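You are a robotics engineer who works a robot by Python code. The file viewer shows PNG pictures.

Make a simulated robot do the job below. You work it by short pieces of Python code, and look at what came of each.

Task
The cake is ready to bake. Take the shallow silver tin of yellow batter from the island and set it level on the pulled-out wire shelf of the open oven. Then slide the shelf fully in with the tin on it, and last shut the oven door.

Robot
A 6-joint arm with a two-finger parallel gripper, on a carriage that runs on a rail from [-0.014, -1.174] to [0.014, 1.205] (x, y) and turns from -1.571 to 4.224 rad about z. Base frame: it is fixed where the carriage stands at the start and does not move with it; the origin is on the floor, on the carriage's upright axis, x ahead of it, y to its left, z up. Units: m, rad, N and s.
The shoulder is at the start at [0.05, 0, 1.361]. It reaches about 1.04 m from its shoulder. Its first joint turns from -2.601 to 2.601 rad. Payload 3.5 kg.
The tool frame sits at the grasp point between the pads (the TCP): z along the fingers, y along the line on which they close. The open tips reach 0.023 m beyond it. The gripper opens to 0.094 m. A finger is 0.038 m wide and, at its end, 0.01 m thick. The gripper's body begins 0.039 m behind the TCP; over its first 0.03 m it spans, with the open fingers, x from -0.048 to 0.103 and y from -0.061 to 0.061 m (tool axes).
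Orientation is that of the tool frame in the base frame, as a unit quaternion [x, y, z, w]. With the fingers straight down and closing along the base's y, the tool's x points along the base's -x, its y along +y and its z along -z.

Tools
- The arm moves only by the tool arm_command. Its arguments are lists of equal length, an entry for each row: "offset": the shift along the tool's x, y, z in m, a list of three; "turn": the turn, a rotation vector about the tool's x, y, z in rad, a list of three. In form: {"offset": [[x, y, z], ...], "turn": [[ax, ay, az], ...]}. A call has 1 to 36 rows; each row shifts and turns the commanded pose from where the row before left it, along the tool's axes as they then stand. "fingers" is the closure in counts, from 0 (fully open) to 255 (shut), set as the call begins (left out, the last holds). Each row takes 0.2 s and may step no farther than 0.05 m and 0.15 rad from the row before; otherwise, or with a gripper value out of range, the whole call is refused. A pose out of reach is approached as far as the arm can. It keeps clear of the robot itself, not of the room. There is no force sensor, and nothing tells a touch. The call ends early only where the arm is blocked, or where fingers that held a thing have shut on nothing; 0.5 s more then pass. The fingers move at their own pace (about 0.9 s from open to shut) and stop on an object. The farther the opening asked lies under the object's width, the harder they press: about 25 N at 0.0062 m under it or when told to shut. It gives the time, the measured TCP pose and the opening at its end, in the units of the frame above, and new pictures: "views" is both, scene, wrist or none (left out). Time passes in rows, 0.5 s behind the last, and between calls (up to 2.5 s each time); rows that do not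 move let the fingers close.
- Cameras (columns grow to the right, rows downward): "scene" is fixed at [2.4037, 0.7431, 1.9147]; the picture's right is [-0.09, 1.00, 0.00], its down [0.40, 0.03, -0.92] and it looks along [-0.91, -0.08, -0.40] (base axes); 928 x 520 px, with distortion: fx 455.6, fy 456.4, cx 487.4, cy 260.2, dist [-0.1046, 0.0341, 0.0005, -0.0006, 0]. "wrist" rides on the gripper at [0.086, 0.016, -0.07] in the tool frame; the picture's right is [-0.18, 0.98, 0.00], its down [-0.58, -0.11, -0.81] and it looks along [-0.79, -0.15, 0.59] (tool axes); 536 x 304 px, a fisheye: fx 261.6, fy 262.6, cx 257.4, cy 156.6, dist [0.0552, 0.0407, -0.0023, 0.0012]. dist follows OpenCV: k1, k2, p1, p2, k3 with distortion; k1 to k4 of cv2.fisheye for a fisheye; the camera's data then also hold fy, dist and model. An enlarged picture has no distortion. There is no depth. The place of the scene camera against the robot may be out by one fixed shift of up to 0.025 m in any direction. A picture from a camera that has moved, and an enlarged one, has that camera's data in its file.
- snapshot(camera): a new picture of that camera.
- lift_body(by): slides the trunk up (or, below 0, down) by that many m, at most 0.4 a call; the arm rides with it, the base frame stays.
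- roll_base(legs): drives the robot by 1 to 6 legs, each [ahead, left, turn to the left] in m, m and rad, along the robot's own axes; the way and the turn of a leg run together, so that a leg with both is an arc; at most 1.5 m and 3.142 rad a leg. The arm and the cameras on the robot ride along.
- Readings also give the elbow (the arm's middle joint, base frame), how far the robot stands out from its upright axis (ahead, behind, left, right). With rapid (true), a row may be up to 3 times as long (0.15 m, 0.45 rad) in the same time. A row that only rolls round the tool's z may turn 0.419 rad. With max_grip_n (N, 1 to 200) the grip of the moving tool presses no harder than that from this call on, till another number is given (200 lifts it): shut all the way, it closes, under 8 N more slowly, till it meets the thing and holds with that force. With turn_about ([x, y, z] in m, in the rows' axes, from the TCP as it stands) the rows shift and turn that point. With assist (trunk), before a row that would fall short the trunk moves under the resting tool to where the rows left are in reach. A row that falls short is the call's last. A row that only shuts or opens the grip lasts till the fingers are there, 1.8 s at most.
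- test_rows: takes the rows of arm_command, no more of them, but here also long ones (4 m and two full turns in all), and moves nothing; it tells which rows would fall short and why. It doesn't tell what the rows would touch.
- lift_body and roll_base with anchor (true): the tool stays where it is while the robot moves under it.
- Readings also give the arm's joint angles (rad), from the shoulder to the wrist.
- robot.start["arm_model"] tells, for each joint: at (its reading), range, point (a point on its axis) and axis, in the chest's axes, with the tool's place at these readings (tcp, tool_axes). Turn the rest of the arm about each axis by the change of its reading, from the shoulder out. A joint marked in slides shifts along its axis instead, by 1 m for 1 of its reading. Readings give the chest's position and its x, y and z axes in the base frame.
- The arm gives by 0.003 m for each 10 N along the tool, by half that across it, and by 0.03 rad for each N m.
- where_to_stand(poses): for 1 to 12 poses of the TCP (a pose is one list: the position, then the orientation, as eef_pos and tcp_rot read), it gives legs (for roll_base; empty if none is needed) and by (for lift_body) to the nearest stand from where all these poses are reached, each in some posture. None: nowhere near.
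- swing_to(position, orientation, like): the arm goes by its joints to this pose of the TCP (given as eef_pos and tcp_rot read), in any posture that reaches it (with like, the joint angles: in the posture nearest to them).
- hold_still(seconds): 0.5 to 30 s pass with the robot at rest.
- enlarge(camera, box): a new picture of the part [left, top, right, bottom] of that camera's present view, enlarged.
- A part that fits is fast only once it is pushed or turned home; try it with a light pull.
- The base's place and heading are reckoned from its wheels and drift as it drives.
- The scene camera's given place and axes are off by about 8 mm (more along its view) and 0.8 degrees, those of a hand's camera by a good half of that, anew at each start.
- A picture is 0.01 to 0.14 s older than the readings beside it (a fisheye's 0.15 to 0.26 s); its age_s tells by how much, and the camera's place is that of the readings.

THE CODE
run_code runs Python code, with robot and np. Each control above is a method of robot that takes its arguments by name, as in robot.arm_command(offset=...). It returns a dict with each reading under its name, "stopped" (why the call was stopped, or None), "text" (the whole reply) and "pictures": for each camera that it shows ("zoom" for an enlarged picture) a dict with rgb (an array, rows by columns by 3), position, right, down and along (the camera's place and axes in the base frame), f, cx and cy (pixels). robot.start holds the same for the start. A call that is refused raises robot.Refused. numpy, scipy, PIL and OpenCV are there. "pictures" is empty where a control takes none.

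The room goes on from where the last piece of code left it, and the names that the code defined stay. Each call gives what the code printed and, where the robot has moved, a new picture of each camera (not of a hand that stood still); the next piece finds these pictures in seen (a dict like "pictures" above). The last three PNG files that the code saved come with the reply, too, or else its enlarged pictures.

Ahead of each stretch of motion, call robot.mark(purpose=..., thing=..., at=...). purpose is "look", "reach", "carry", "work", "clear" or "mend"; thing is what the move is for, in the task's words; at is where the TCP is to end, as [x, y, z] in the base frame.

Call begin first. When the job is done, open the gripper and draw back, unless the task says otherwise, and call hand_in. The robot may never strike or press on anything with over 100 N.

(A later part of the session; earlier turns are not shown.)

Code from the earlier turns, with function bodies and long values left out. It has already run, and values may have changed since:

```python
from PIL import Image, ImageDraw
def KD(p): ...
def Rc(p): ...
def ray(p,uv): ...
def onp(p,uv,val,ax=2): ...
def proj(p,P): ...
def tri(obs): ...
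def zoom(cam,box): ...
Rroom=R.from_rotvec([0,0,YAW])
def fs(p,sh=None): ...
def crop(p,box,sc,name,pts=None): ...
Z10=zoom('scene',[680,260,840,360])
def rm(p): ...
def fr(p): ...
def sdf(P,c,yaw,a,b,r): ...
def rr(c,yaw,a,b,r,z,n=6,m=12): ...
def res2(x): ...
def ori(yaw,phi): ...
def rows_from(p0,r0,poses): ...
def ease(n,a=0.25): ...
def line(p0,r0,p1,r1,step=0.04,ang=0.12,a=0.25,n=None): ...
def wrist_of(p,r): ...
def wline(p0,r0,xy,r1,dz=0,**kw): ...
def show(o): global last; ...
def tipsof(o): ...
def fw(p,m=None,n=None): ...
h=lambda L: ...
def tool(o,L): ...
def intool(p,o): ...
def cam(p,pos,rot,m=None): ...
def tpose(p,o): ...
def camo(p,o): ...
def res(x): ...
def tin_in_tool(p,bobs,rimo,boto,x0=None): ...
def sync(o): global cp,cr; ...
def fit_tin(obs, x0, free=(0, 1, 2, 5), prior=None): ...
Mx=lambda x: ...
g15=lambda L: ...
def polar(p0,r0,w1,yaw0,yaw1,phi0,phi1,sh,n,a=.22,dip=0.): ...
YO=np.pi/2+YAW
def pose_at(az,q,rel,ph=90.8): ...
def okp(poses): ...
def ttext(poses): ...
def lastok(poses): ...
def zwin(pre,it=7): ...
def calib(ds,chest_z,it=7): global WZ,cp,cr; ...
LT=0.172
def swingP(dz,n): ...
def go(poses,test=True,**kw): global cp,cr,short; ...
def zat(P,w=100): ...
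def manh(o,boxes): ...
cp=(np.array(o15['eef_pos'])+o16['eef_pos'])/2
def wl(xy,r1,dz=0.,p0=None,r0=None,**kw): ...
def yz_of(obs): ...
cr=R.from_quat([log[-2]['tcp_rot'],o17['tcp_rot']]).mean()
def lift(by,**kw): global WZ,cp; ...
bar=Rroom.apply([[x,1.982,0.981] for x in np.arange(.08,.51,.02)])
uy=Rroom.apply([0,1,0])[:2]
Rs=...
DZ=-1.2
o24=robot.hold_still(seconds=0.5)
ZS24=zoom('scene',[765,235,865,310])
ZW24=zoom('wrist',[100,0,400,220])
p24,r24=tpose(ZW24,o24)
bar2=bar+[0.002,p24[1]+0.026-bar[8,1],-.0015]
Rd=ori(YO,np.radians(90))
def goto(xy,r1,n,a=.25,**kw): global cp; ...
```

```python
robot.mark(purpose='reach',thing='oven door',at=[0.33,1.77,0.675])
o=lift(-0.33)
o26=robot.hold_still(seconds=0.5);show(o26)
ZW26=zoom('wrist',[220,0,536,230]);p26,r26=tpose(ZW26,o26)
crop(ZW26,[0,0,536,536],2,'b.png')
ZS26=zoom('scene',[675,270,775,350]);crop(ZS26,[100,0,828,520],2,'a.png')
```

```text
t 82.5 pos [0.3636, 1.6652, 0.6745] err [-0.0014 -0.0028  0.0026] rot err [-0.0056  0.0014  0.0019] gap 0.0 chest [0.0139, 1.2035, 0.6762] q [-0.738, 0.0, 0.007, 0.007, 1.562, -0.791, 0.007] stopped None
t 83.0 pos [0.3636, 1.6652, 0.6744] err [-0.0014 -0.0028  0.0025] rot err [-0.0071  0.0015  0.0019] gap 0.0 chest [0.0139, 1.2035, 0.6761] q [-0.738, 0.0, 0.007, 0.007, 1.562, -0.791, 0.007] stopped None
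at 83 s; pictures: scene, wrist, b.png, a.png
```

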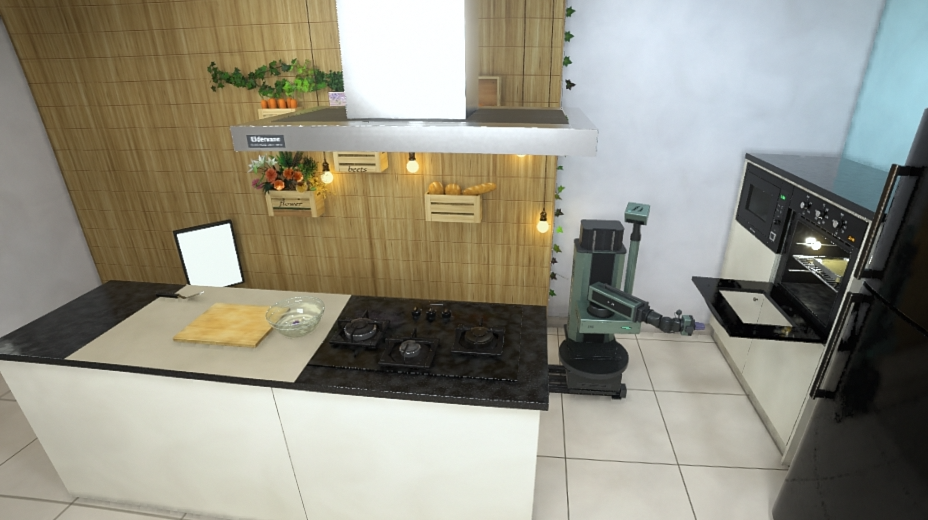

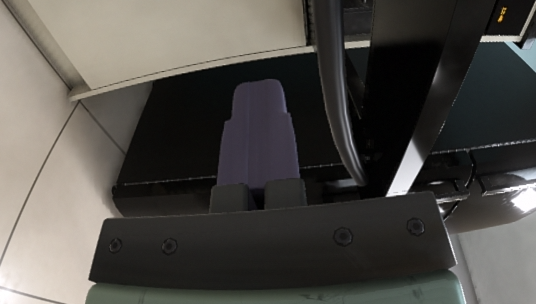

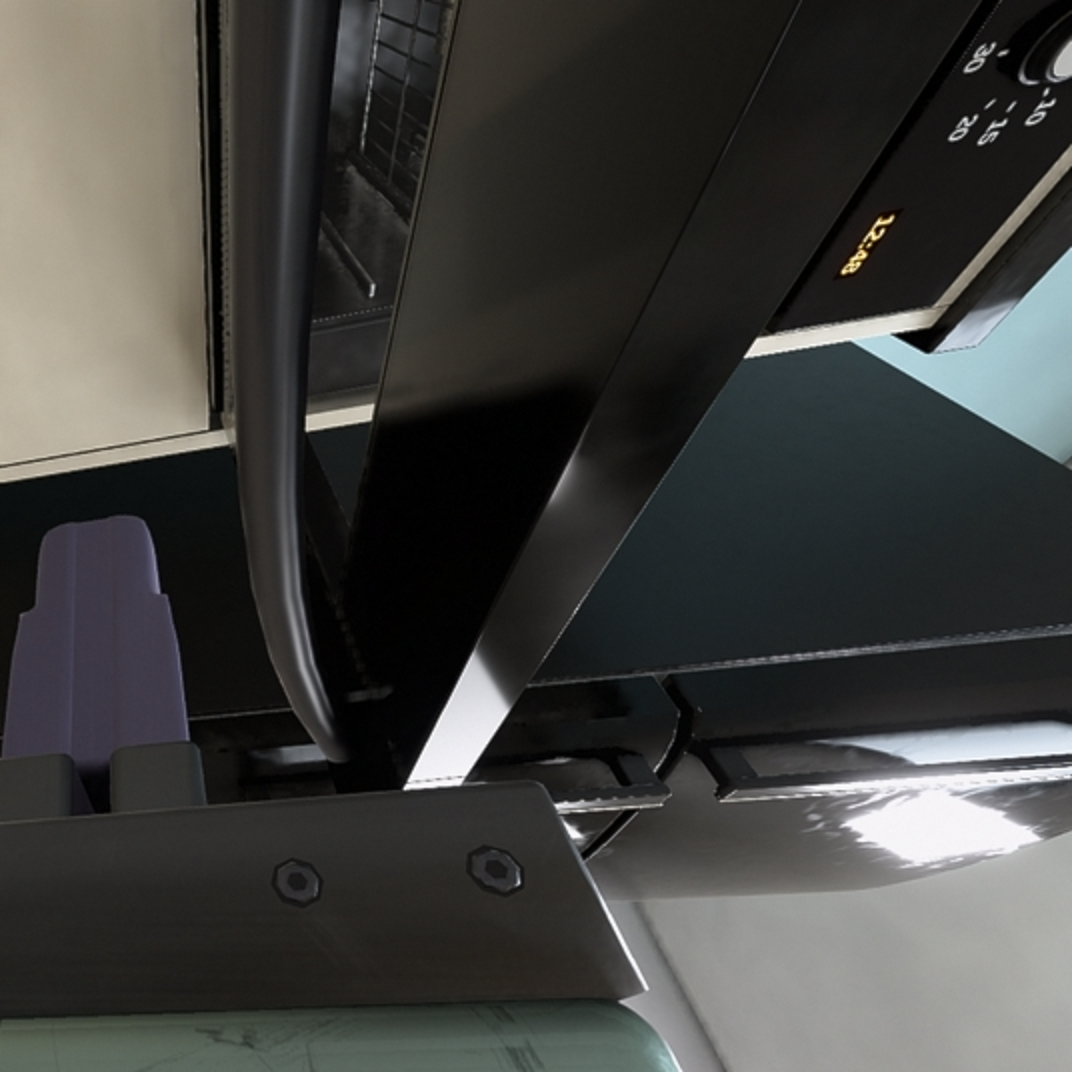

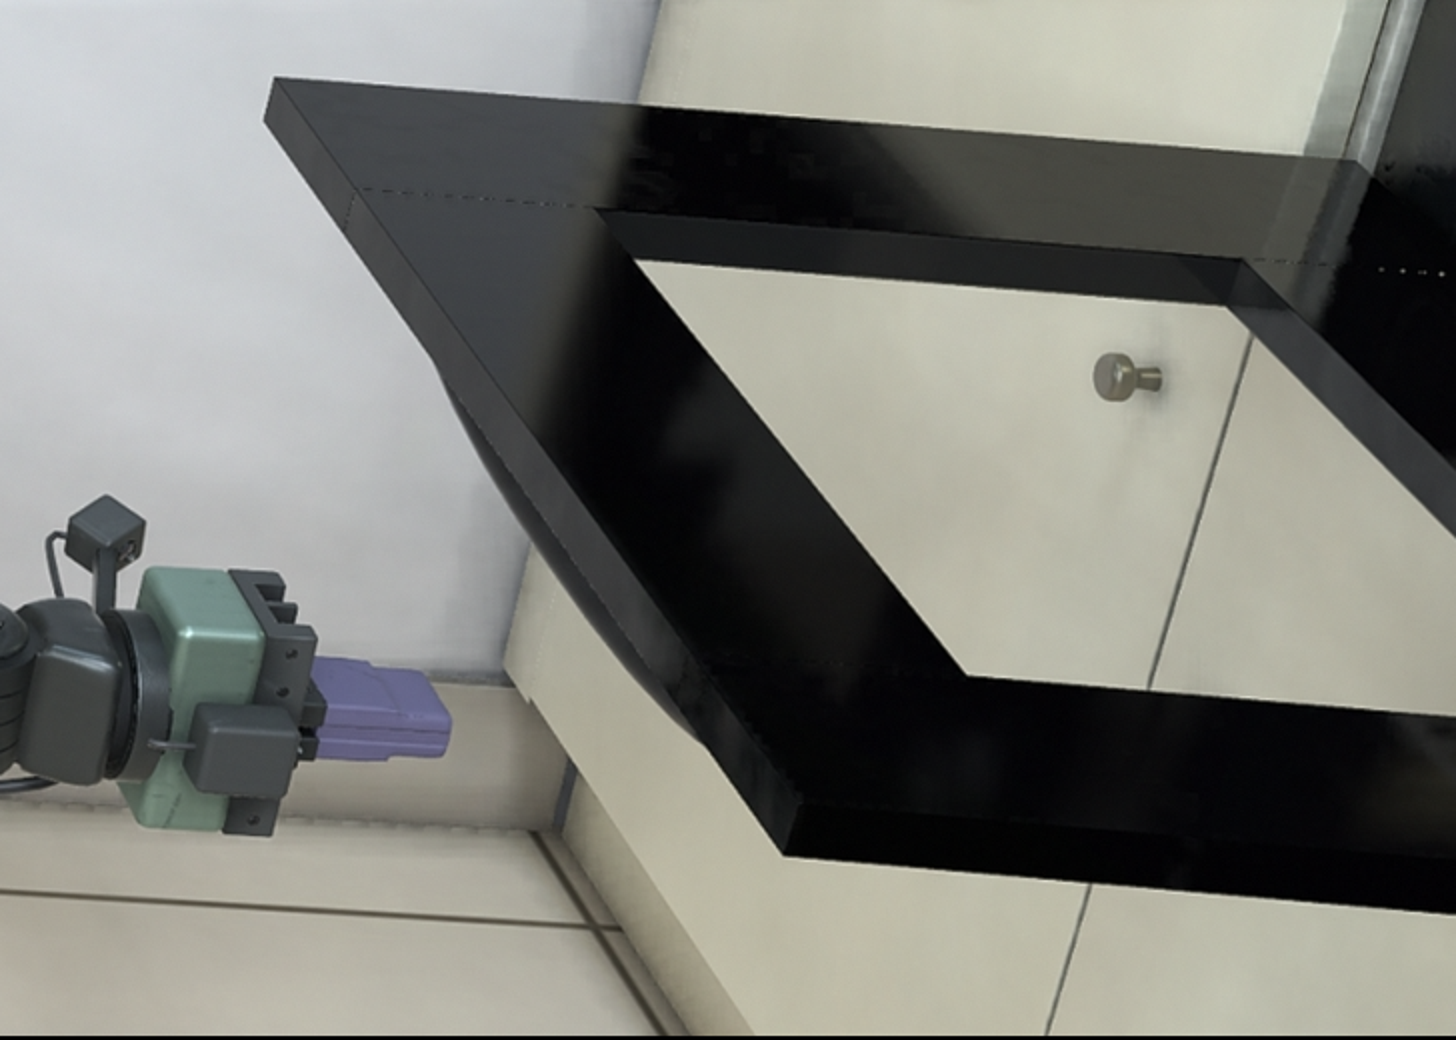

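```python
c26=rm(cam(ZW26,p26,r26));s26=fr(ZS26);hs=lambda u:h(u)+[100,0]
print('edge top',yz_of([(c26,h((978,5))),(c26,h((747,355))),(c26,h((463,783))),(s26,hs((275,77))),(s26,hs((802,800)))]))
print('edge bottom',yz_of([(c26,h((800,0))),(c26,h((612,370))),(c26,h((406,785))),(s26,hs((264,120))),(s26,hs((784,855)))]))
print('handle foot',onp(c26,h((343,758)),0.766))
for yy in(1.76,1.77):
    print(yy,[onp(c26,h(u),yy,1)[[0,2]] for u in[(226,10),(338,10),(232,300),(312,300),(250,580),(304,570),(343,758)]], onp(s26,hs((545,560)),yy,1))
print('window near edge',onp(c26,h((400,290)),0.764))
for u in[(808,409),(800,432),(822,412),(815,436),(550,388),(550,410)]: print(u,onp(fr(Z10),u,0.587,0))
Zh=zoom('scene',[805,325,845,355]);im=np.clip((Zh['rgb']/255.)**0.45*255,0,255).astype('uint8');Image.fromarray(im).save('a.png')
```

```text
edge top (array([1.7143, 0.7939]), array([ 0.0001,  0.0001, -0.0002, -0.0006,  0.0006]))
edge bottom (array([1.7136, 0.7711]), array([ 0.0002, -0.0002, -0.0001,  0.    , -0.    ]))
handle foot [0.5474 1.7601 0.766 ]
1.76 [array([0.2734, 0.7078]), array([0.2771, 0.7272]), array([0.3194, 0.7087]), array([0.3229, 0.7274]), array([0.4106, 0.7149]), array([0.4093, 0.7335]), array([0.5473, 0.766 ])] [0.2584 1.76   0.6992]
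1.77 [array([0.2743, 0.7091]), array([0.2782, 0.7297]), array([0.3233, 0.7101]), array([0.327 , 0.7299]), array([0.4202, 0.7166]), array([0.4188, 0.7364]), array([0.5655, 0.7709])] [0.2365 1.77   0.6869]
window near edge [0.3429 1.8038 0.764 ]
(808, 409) [0.587  2.1559 0.7768]
(800, 432) [0.587  2.1566 0.7522]
(822, 412) [0.587  2.1683 0.7745]
(815, 436) [0.587  2.1702 0.749 ]
(550, 388) [0.587  1.936  0.7831]
(550, 410) [0.587  1.942  0.7599]
at 83 s; pictures: a.png
```

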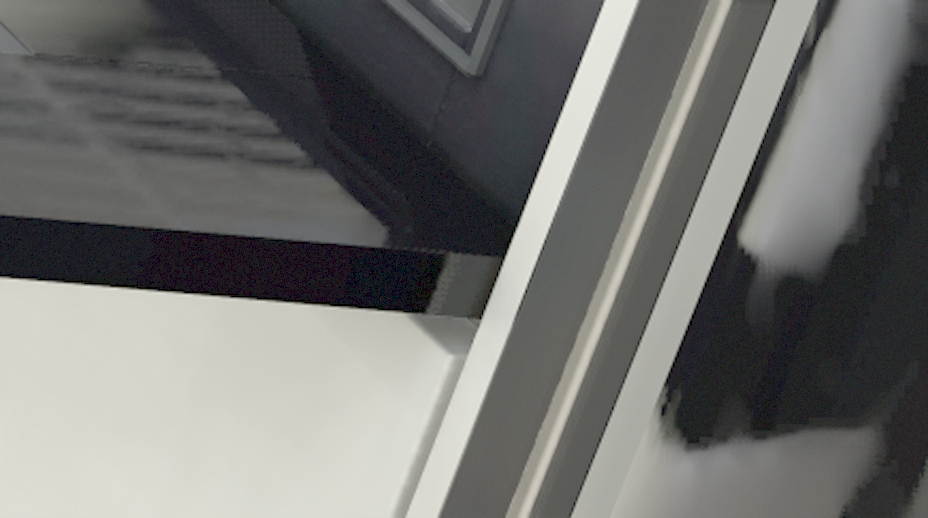

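```python
DZ=-2.0
calib([(.1,0),(-.1,0.12),(0,.25),(.1,.15)],0.676,it=7)
print(cp,cr.apply([0,0,1]),cr.apply([1,0,0]))
o=goto(np.array([0.332,1.776]),Rd,5,a=.3)
o27=robot.hold_still(seconds=0.5);show(o27)
ZW27=zoom('wrist',[200,0,500,230]);p27,r27=tpose(ZW27,o27)
hb=Rroom.apply([[x,1.757,0.7168+0.05*((x-.289)/.255)**2] for x in np.arange(.25,.5,.01)])
crop(ZW27,[0,0,536,536],2,'b.png',proj(cam(ZW27,p27,r27),hb))
```

```text
(0.1, 0) [ 3.47 -3.34]; (-0.1, 0.12) [ 4.28 -2.66]; (0, 0.25) [ 5.03 -1.66]; (0.1, 0.15) [ 4.34 -2.53]; 
plane [ 0.0502 -0.2802  6.3388] res [-0.0404  0.0263 -0.0527  0.0667]
[0.365  1.668  0.6749] [ 0.0118  0.9999 -0.0063] [-0.9999  0.0118 -0.0004]
t 84.8 pos [0.3317, 1.7752, 0.6751] err [-0.0003 -0.0008  0.0011] rot err [-0.0014  0.0028  0.0005] gap 0.0 chest [0.0139, 1.2035, 0.6761] q [-0.951, 0.0, 0.038, 0.038, 1.567, -0.578, 0.005] stopped None
t 85.3 pos [0.3318, 1.7751, 0.6751] err [-0.0002 -0.0009  0.0011] rot err [-0.0014  0.0028  0.0005] gap 0.0 chest [0.0139, 1.2035, 0.6761] q [-0.951, 0.0, 0.038, 0.038, 1.567, -0.578, 0.005] stopped None
at 85 s; pictures: scene, wrist, b.png
```

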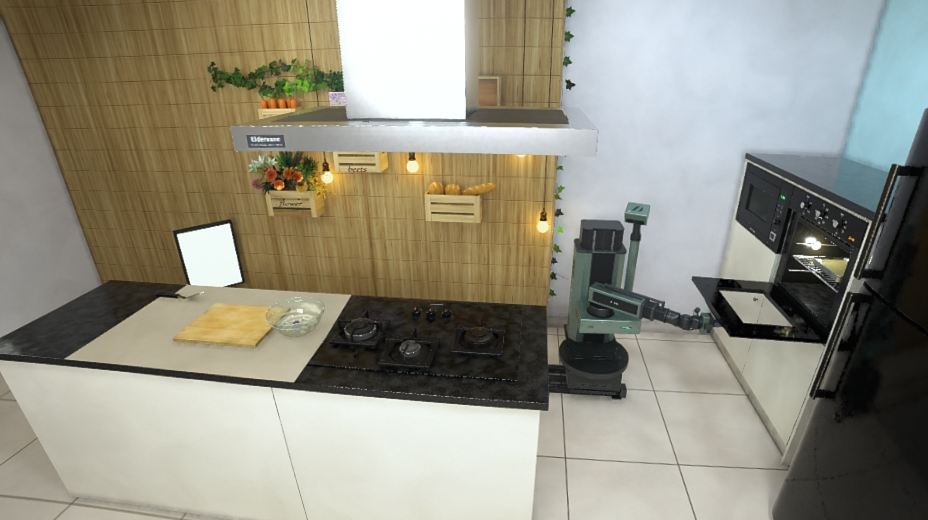

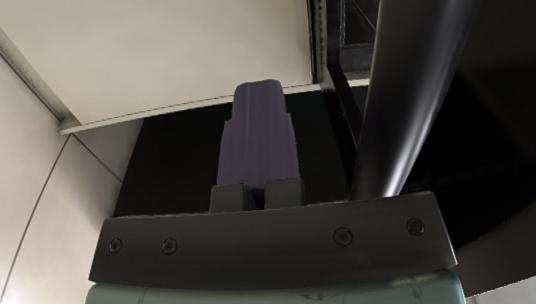

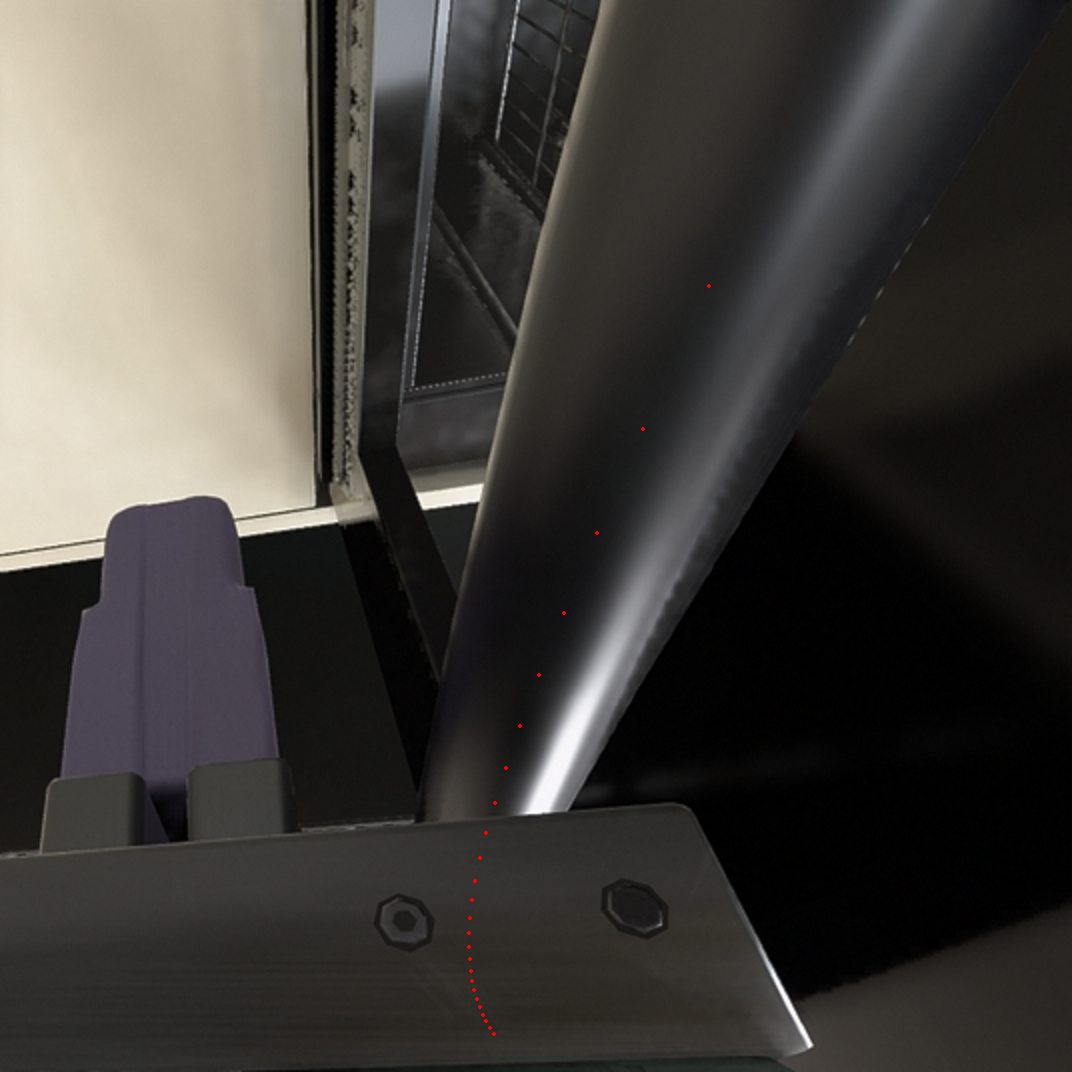

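```python
robot.mark(purpose='work',thing='oven door',at=[0.335,2.135,1.0])
o=lift(0.222)
o28=robot.hold_still(seconds=0.5);show(o28)
ZW28=zoom('wrist',[200,0,500,230]);p28,r28=tpose(ZW28,o28)
HG=np.array([2.173,0.764])
def dpt(th,along,out): return HG+along*np.array([-np.cos(th),np.sin(th)])+out*np.array([-np.sin(th),-np.cos(th)])
def doorpts(th): return Rroom.apply([np.r_[x,dpt(th,a,o_)] for x in(-0.008,0.59) for a in(.2,.3,.4,.459) for o_ in(.009,-.014)]+[np.r_[x,dpt(th,.414,.0617-.05*((x-.289)/.255)**2)] for x in np.arange(.25,.5,.02)])
ZS28=zoom('scene',[690,215,860,350])
crop(ZW28,[0,0,536,536],2,'b.png',proj(cam(ZW28,p28,r28),doorpts(np.radians(30))))
crop(ZS28,[0,0,928,520],2,'a.png',proj(fs(ZS28),np.r_[doorpts(np.radians(30)),tipsof(o28)]))
```

```text
t 88.3 pos [0.3312, 1.7739, 0.8966] err [-0.0008 -0.0021  0.0006] rot err [0.0028 0.0014 0.0019] gap 0.0 chest [0.0139, 1.2022, 0.8949] q [-0.949, 0.0, 0.038, 0.038, 1.576, -0.579, -0.002] stopped None
t 88.8 pos [0.3311, 1.7741, 0.8967] err [-0.0009 -0.0019  0.0007] rot err [0.0028 0.0014 0.0019] gap 0.0 chest [0.0139, 1.2022, 0.8949] q [-0.949, 0.0, 0.038, 0.038, 1.576, -0.578, -0.002] stopped None
at 89 s; pictures: scene, wrist, b.png, a.png
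```

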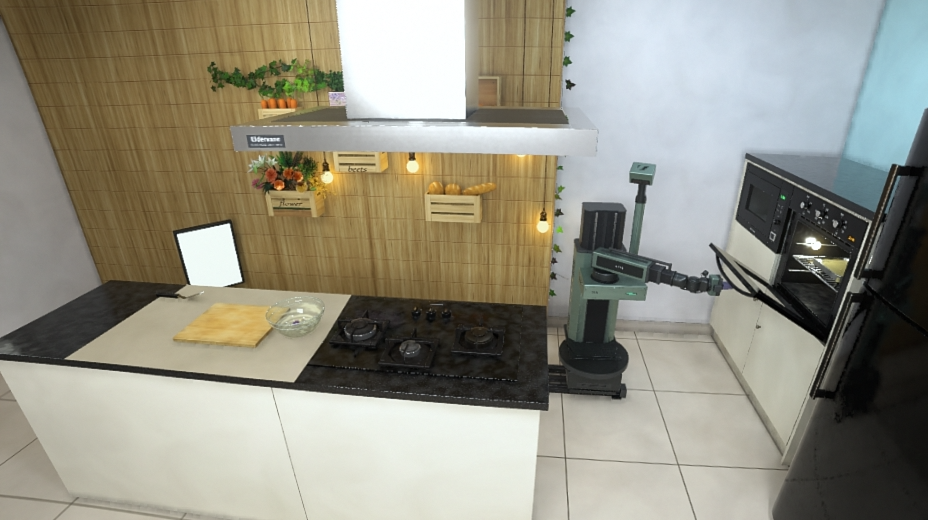

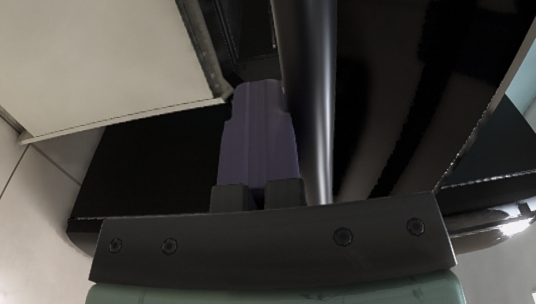

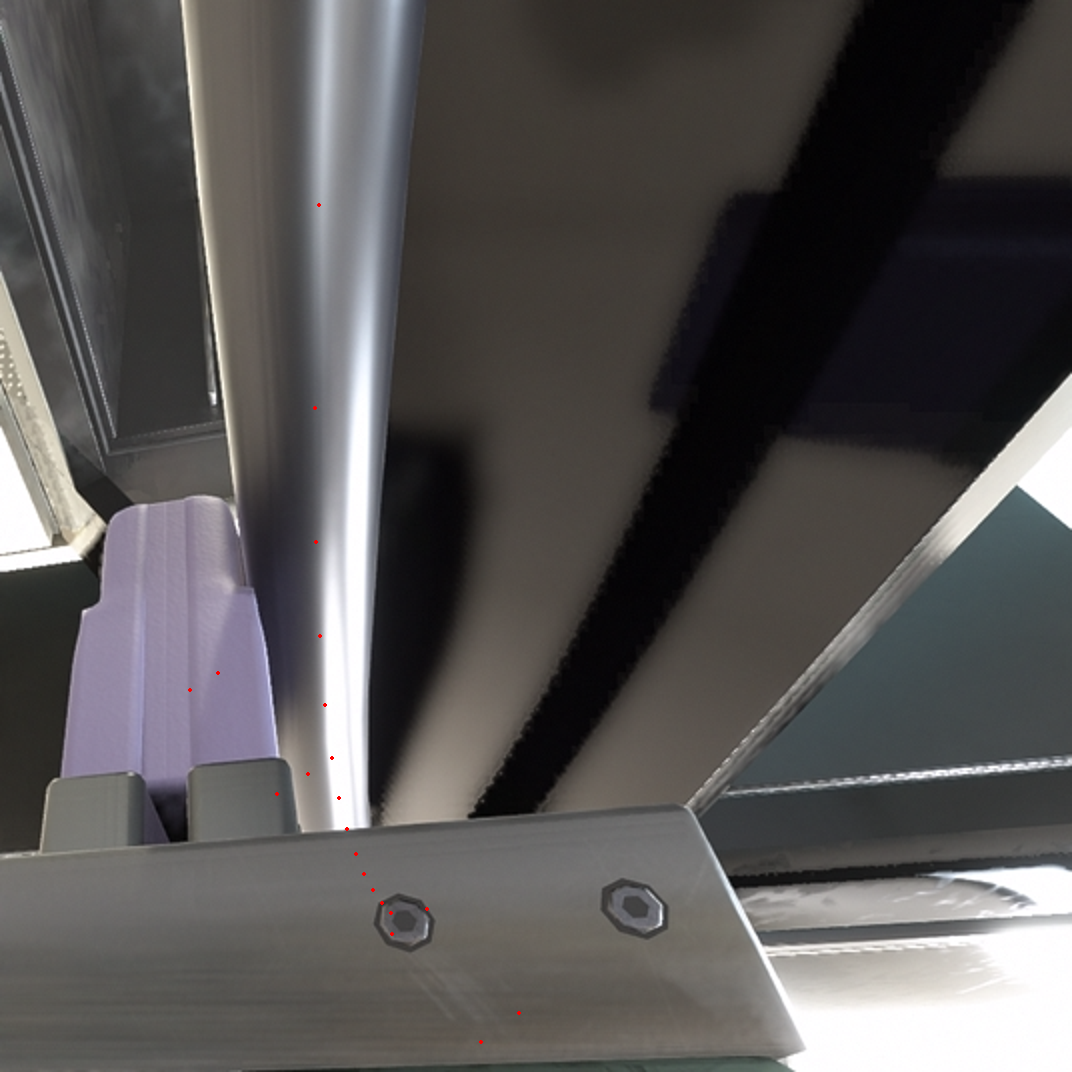

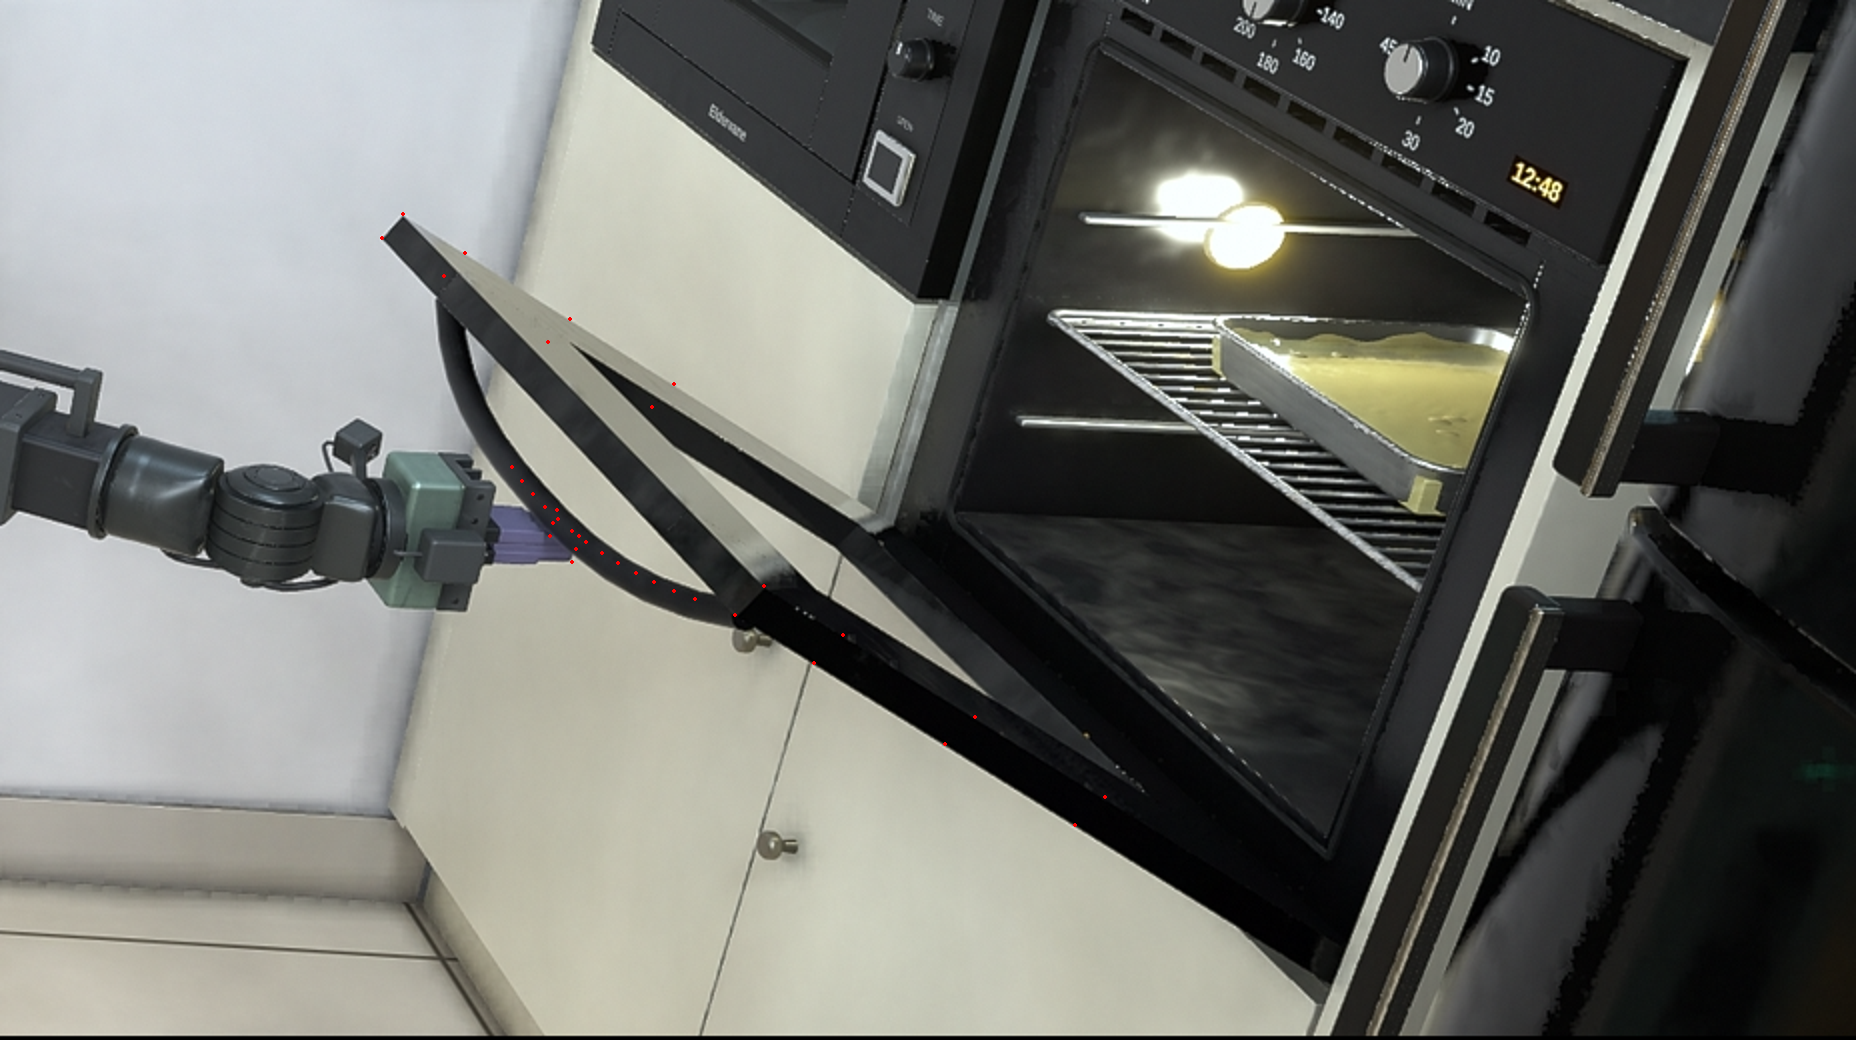

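```python
from scipy.optimize import brentq
calib([(.1,0),(-.1,0.05),(0,.25),(.1,.15)],0.896,it=7)
print(cp,cr.apply([0,0,1]),cr.apply([1,0,0]))
w0=Rroom.inv().apply(wrist_of(cp,cr));s0=dpt(np.radians(30),.414,.0617)[0]-w0[1];print(w0,s0)
PS=np.radians(38)
yend=2.152-(0.195*np.cos(PS)+0.01*np.sin(PS))
path=[]
for u in(0.06,0.19,0.36,0.54,0.71,0.86,0.96):
    ps=PS*u;sb_=s0+(0.143-s0)*u**2
    zb=0.896+sb_*np.sin(ps)+0.022*np.cos(ps);th=brentq(lambda t:dpt(t,.414,.0617)[1]-zb,0,1.5)
    path.append((dpt(th,.414,.0617)[0]-sb_*np.cos(ps)+0.022*np.sin(ps),ps));print(np.degrees(th).round(1),np.round(path[-1],4))
v=np.array([1,1,1,1,1,.95,.85,.7,.55,.4,.25]);y1=path[-1][0]
path+=[(y1+(yend-y1)*u,PS) for u in np.cumsum(v)/v.sum()]
def door_poses(path):
    out=[]
    for y,ps in path:
        r=ori(YO,np.pi/2+ps);out.append((Rroom.apply([w0[0],y,WZ+DZ/1000])+r.apply([0,0,LT]),r))
    return out
for DZ in(-3,-2.5,-2,-1.5,-1,0):print(DZ,ttext(door_poses(path))[:110])
print(np.diff([p[0] for p in path]),door_poses(path)[-1][0])
```

```text
(0.1, 0) [ 3.47 -3.28]; (-0.1, 0.05) [ 3.34 -3.47]; (0, 0.25) [ 3.97 -2.84]; (0.1, 0.15) [ 3.66 -3.16]; 
plane [-0.0567  0.8102  2.1991] res [-0.0694  0.0347 -0.0694  0.1042]
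[0.332  1.776  0.8957] [ 0.0118  0.9999 -0.0022] [-0.9999  0.0118  0.0008]
[0.311  1.6078 0.8961] 0.1758211979771771
31.1 [1.6119 0.0398]
33.3 [1.6226 0.126 ]
36.1 [1.6406 0.2388]
38.7 [1.6634 0.3581]
40.8 [1.6874 0.4709]
42.2 [1.7092 0.5704]
42.8 [1.7235 0.6367]
-3 would fall short: row 5, 7, 8, 9, 10, 11, 12, 13, 14, 15, 17 (row 5: the arm can't take that pose from this po
-2.5 would fall short: row 5, 9, 11, 14, 17 (row 5: the arm can't take that pose from this posture; short by 0.009 
-2 every row is in reach
-1.5 every row is in reach
-1 would fall short: row 16 (row 16: the arm can't take that pose from this posture; short by 0.009 m and 0.0 rad
0 would fall short: row 14 (row 14: the arm can't take that pose from this posture; short by 0.01 m and 0.0 rad;
[0.0107 0.0179 0.0229 0.0239 0.0218 0.0143 0.0309 0.0309 0.0309 0.0309
 0.0309 0.0293 0.0263 0.0216 0.017  0.0124 0.0077] [0.3361 2.1239 1.0019]
at 89 s; pictures: scene, wrist
```

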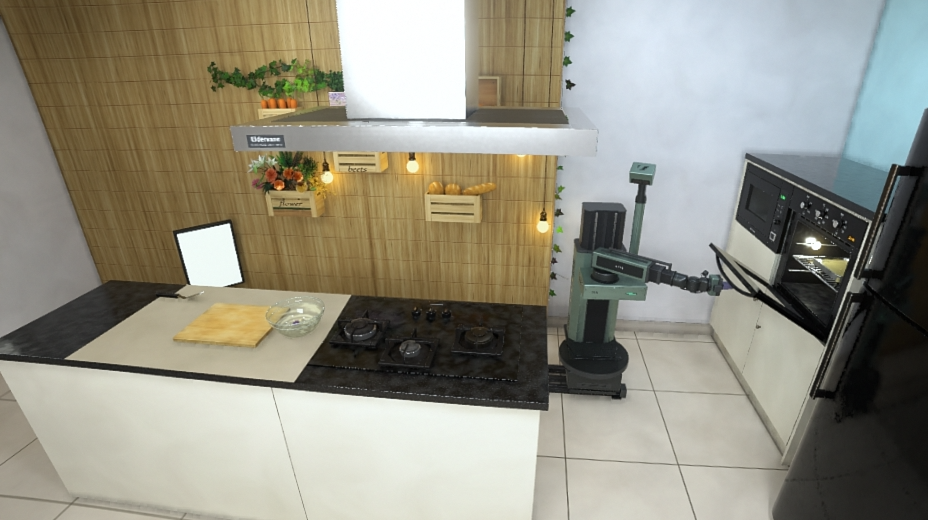

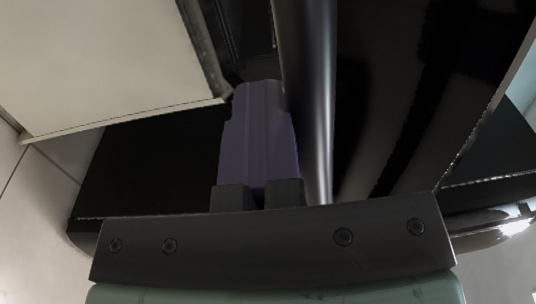

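```python
DZ=-1.7
path[6]=(1.731,path[6][1]);path[7]=(1.757,PS)
o=go(door_poses(path),views='none')
o29=robot.hold_still(seconds=0.5);show(o29)
ZW29=zoom('wrist',[120,0,460,230]);p29,r29=tpose(ZW29,o29)
ZS29=zoom('scene',[710,190,880,350])
crop(ZW29,[0,0,536,536],2,'b.png')
crop(ZS29,[0,0,928,520],2,'a.png',proj(fs(ZS29),np.r_[doorpts(np.radians(90)),tipsof(o29)]))
```

```text
t 89.9 pos [0.3311, 1.8076, 0.9419] err [-0.005  -0.3163 -0.0583] rot err [-0.3894  0.0069  0.0027] gap 0.0 chest [0.014, 1.2025, 0.8948] q [-0.995, 0.0, 0.056, 0.056, 2.08, -0.593, -0.431] stopped None
time_s: 89.9
eef_pos: [0.3311, 1.8076, 0.9419]
tcp_rot: [0.004, 0.604, 0.797, 0.003]
finger_gap: 0.0
joint angles: [-0.995, 0.0, 0.056, 0.056, 2.08, -0.593, -0.431]
elbow: [0.2771, 1.5545, 0.8961]
out of reach, approached as far as the arm can: row 4 (row 4: the arm can't take that pose from this posture; short by 0.015 m and 0.087 rad)
joints allow a turn about the tool's z of: [3.316, -2.443]
trunk travel left (down, up): [-0.421, 0.549]
robot x, y, heading: [0.0126, 1.2036, 0.034]
stands out: [0.382, 0.287, 0.62, 2.59]
chest position: [0.014, 1.2025, 0.8948]
chest axes: [[0.9995, 0.0315, -0.0002], [-0.0315, 0.9995, -0.0002], [0.0002, 0.0002, 1.0]]
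t 90.4 pos [0.3311, 1.8077, 0.9421] err [0.     0.0001 0.0002] rot err [ 0.0028 -0.     -0.    ] gap 0.0 chest [0.0141, 1.2025, 0.8949] q [-0.995, 0.0, 0.056, 0.056, 2.082, -0.595, -0.433] stopped None
at 90 s; pictures: scene, wrist, b.png, a.png
```

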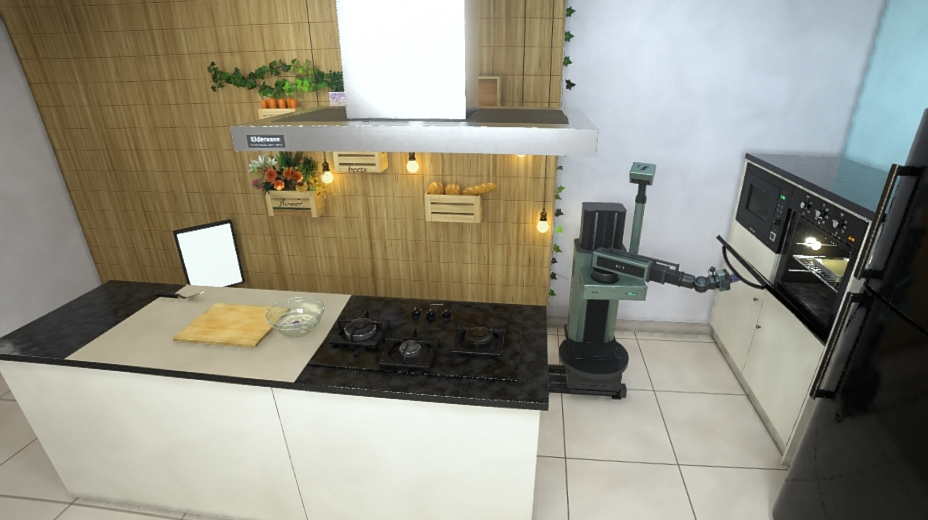

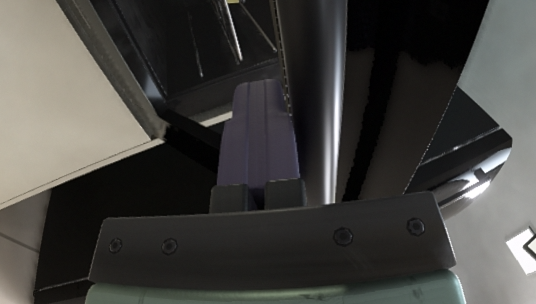

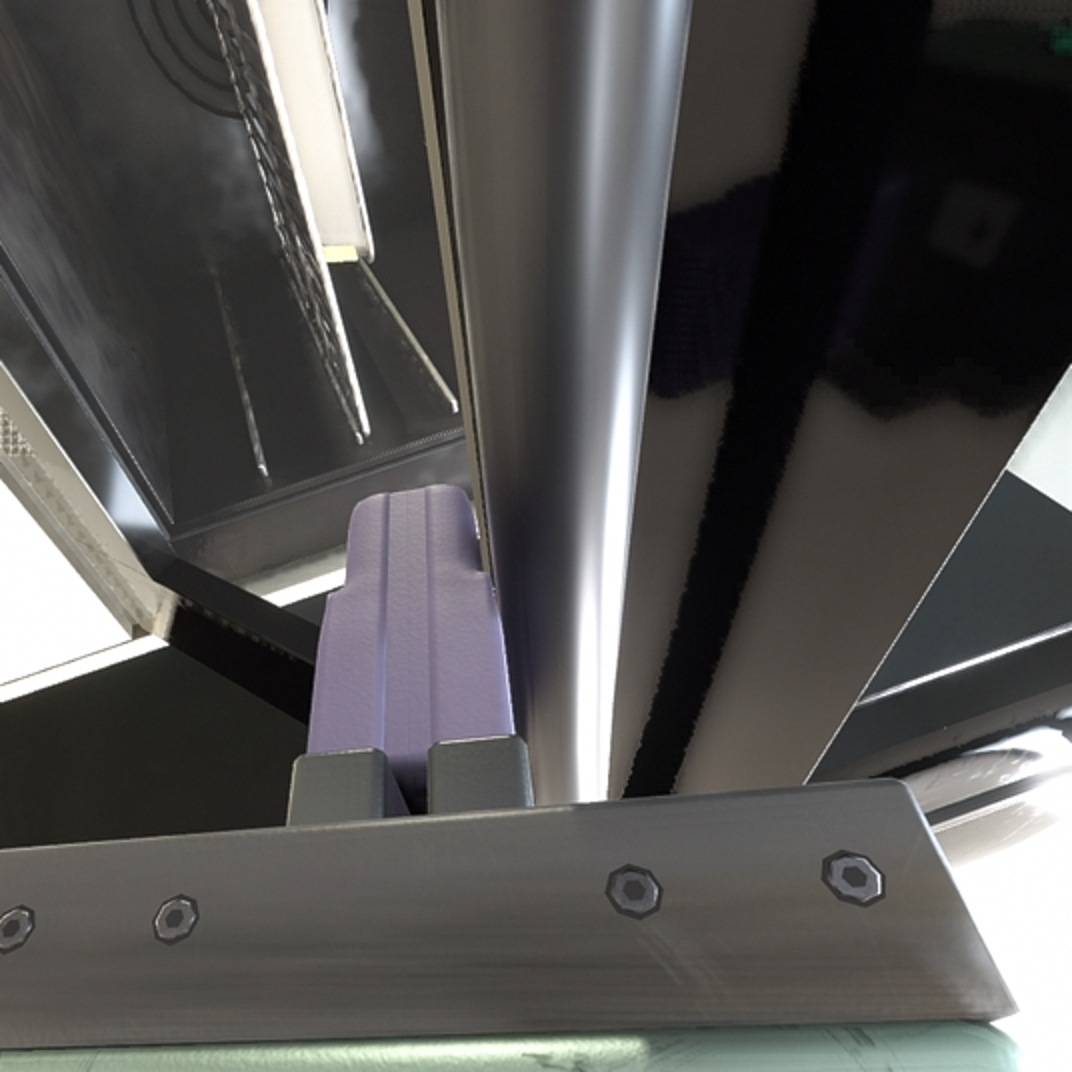

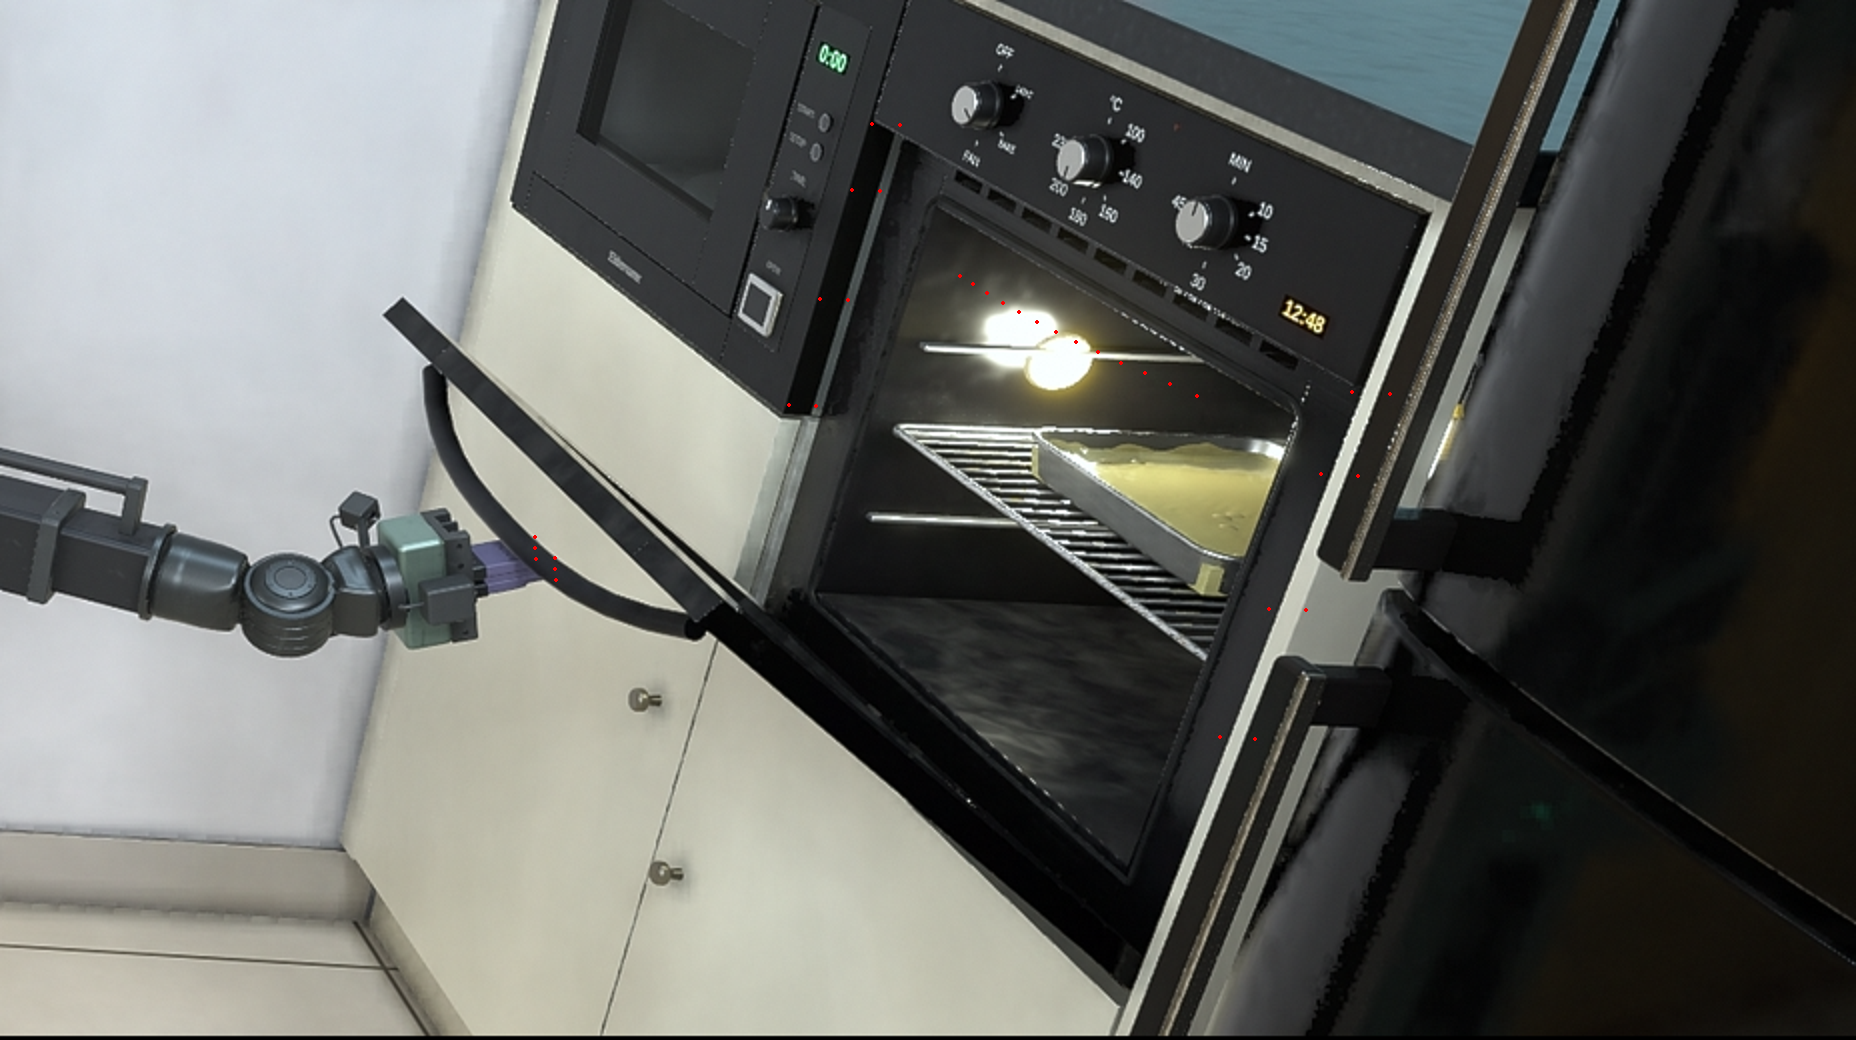

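```python
calib([(.1,0),(-.1,0.05),(0,.25),(.1,.15)],0.896,it=7)
print(cp,cr.apply([0,0,1]),cr.apply([1,0,0]),Rroom.inv().apply(wrist_of(cp,cr)))
rest=[(1.654,0.312),(1.668,0.385),(1.6874,0.4709)]+path[5:]
DZ=-1.6;t=ttext(door_poses(rest));print(t)
DZ=1.6
if 'every row' in t:
    o=go(door_poses(rest),test=False,views='none')
    o30=robot.hold_still(seconds=0.5);show(o30)
    ZW30=zoom('wrist',[120,0,460,230]);p30,r30=tpose(ZW30,o30)
    ZS30=zoom('scene',[710,190,880,350])
    crop(ZW30,[0,0,536,536],2,'b.png')
    crop(ZS30,[0,0,928,520],2,'a.png',proj(fs(ZS30),np.r_[doorpts(np.radians(90)),tipsof(o30)]))
```

```text
(0.1, 0) [ 1.28 -5.22]; (-0.1, 0.05) [ 1.72 -4.91]; (0, 0.25) [ 0.97 -5.47]; (0.1, 0.15) [ 1.09 -5.78]; 
plane [-1.7326 -2.5694 -2.1528] res [-0.0208  0.0104 -0.0208  0.0313]
[0.3311 1.8076 0.9446] [0.0093 0.9621 0.2725] [-1.      0.0096  0.0002] [0.3101 1.6459 0.8977]
every row is in reach
t 92.3 pos [0.3344, 1.8986, 1.0048] err [-0.0017 -0.2253  0.0013] rot err [ 0.008  -0.0017 -0.0007] gap 0.0 chest [0.0136, 1.2032, 0.8972] q [-1.091, 0.0, 0.11, 0.11, 2.651, -0.78, -0.929] stopped None
time_s: 92.3
eef_pos: [0.3344, 1.8986, 1.0048]
tcp_rot: [0.002, 0.435, 0.901, 0.006]
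finger_gap: 0.0
joint angles: [-1.091, 0.0, 0.11, 0.11, 2.651, -0.78, -0.929]
elbow: [0.2884, 1.6744, 0.8954]
out of reach, approached as far as the arm can: row 7 (row 7: the arm can't take that pose from this posture; short by 0.019 m and 0.0 rad)
joints allow a turn about the tool's z of: [3.84, -2.094]
trunk travel left (down, up): [-0.421, 0.549]
robot x, y, heading: [0.0126, 1.2036, 0.034]
stands out: [0.391, 0.287, 0.71, 2.59]
chest position: [0.0136, 1.2032, 0.8972]
chest axes: [[0.9995, 0.0315, 0.0], [-0.0315, 0.9995, 0.0], [0.0, 0.0, 1.0]]
t 92.8 pos [0.3336, 1.8975, 1.0032] err [-0.0008 -0.0011 -0.0016] rot err [-0.0053  0.     -0.    ] gap 0.0 chest [0.0136, 1.2032, 0.8971] q [-1.091, 0.0, 0.11, 0.11, 2.648, -0.778, -0.925] stopped None
at 93 s; pictures: scene, wrist, b.png, a.png
```

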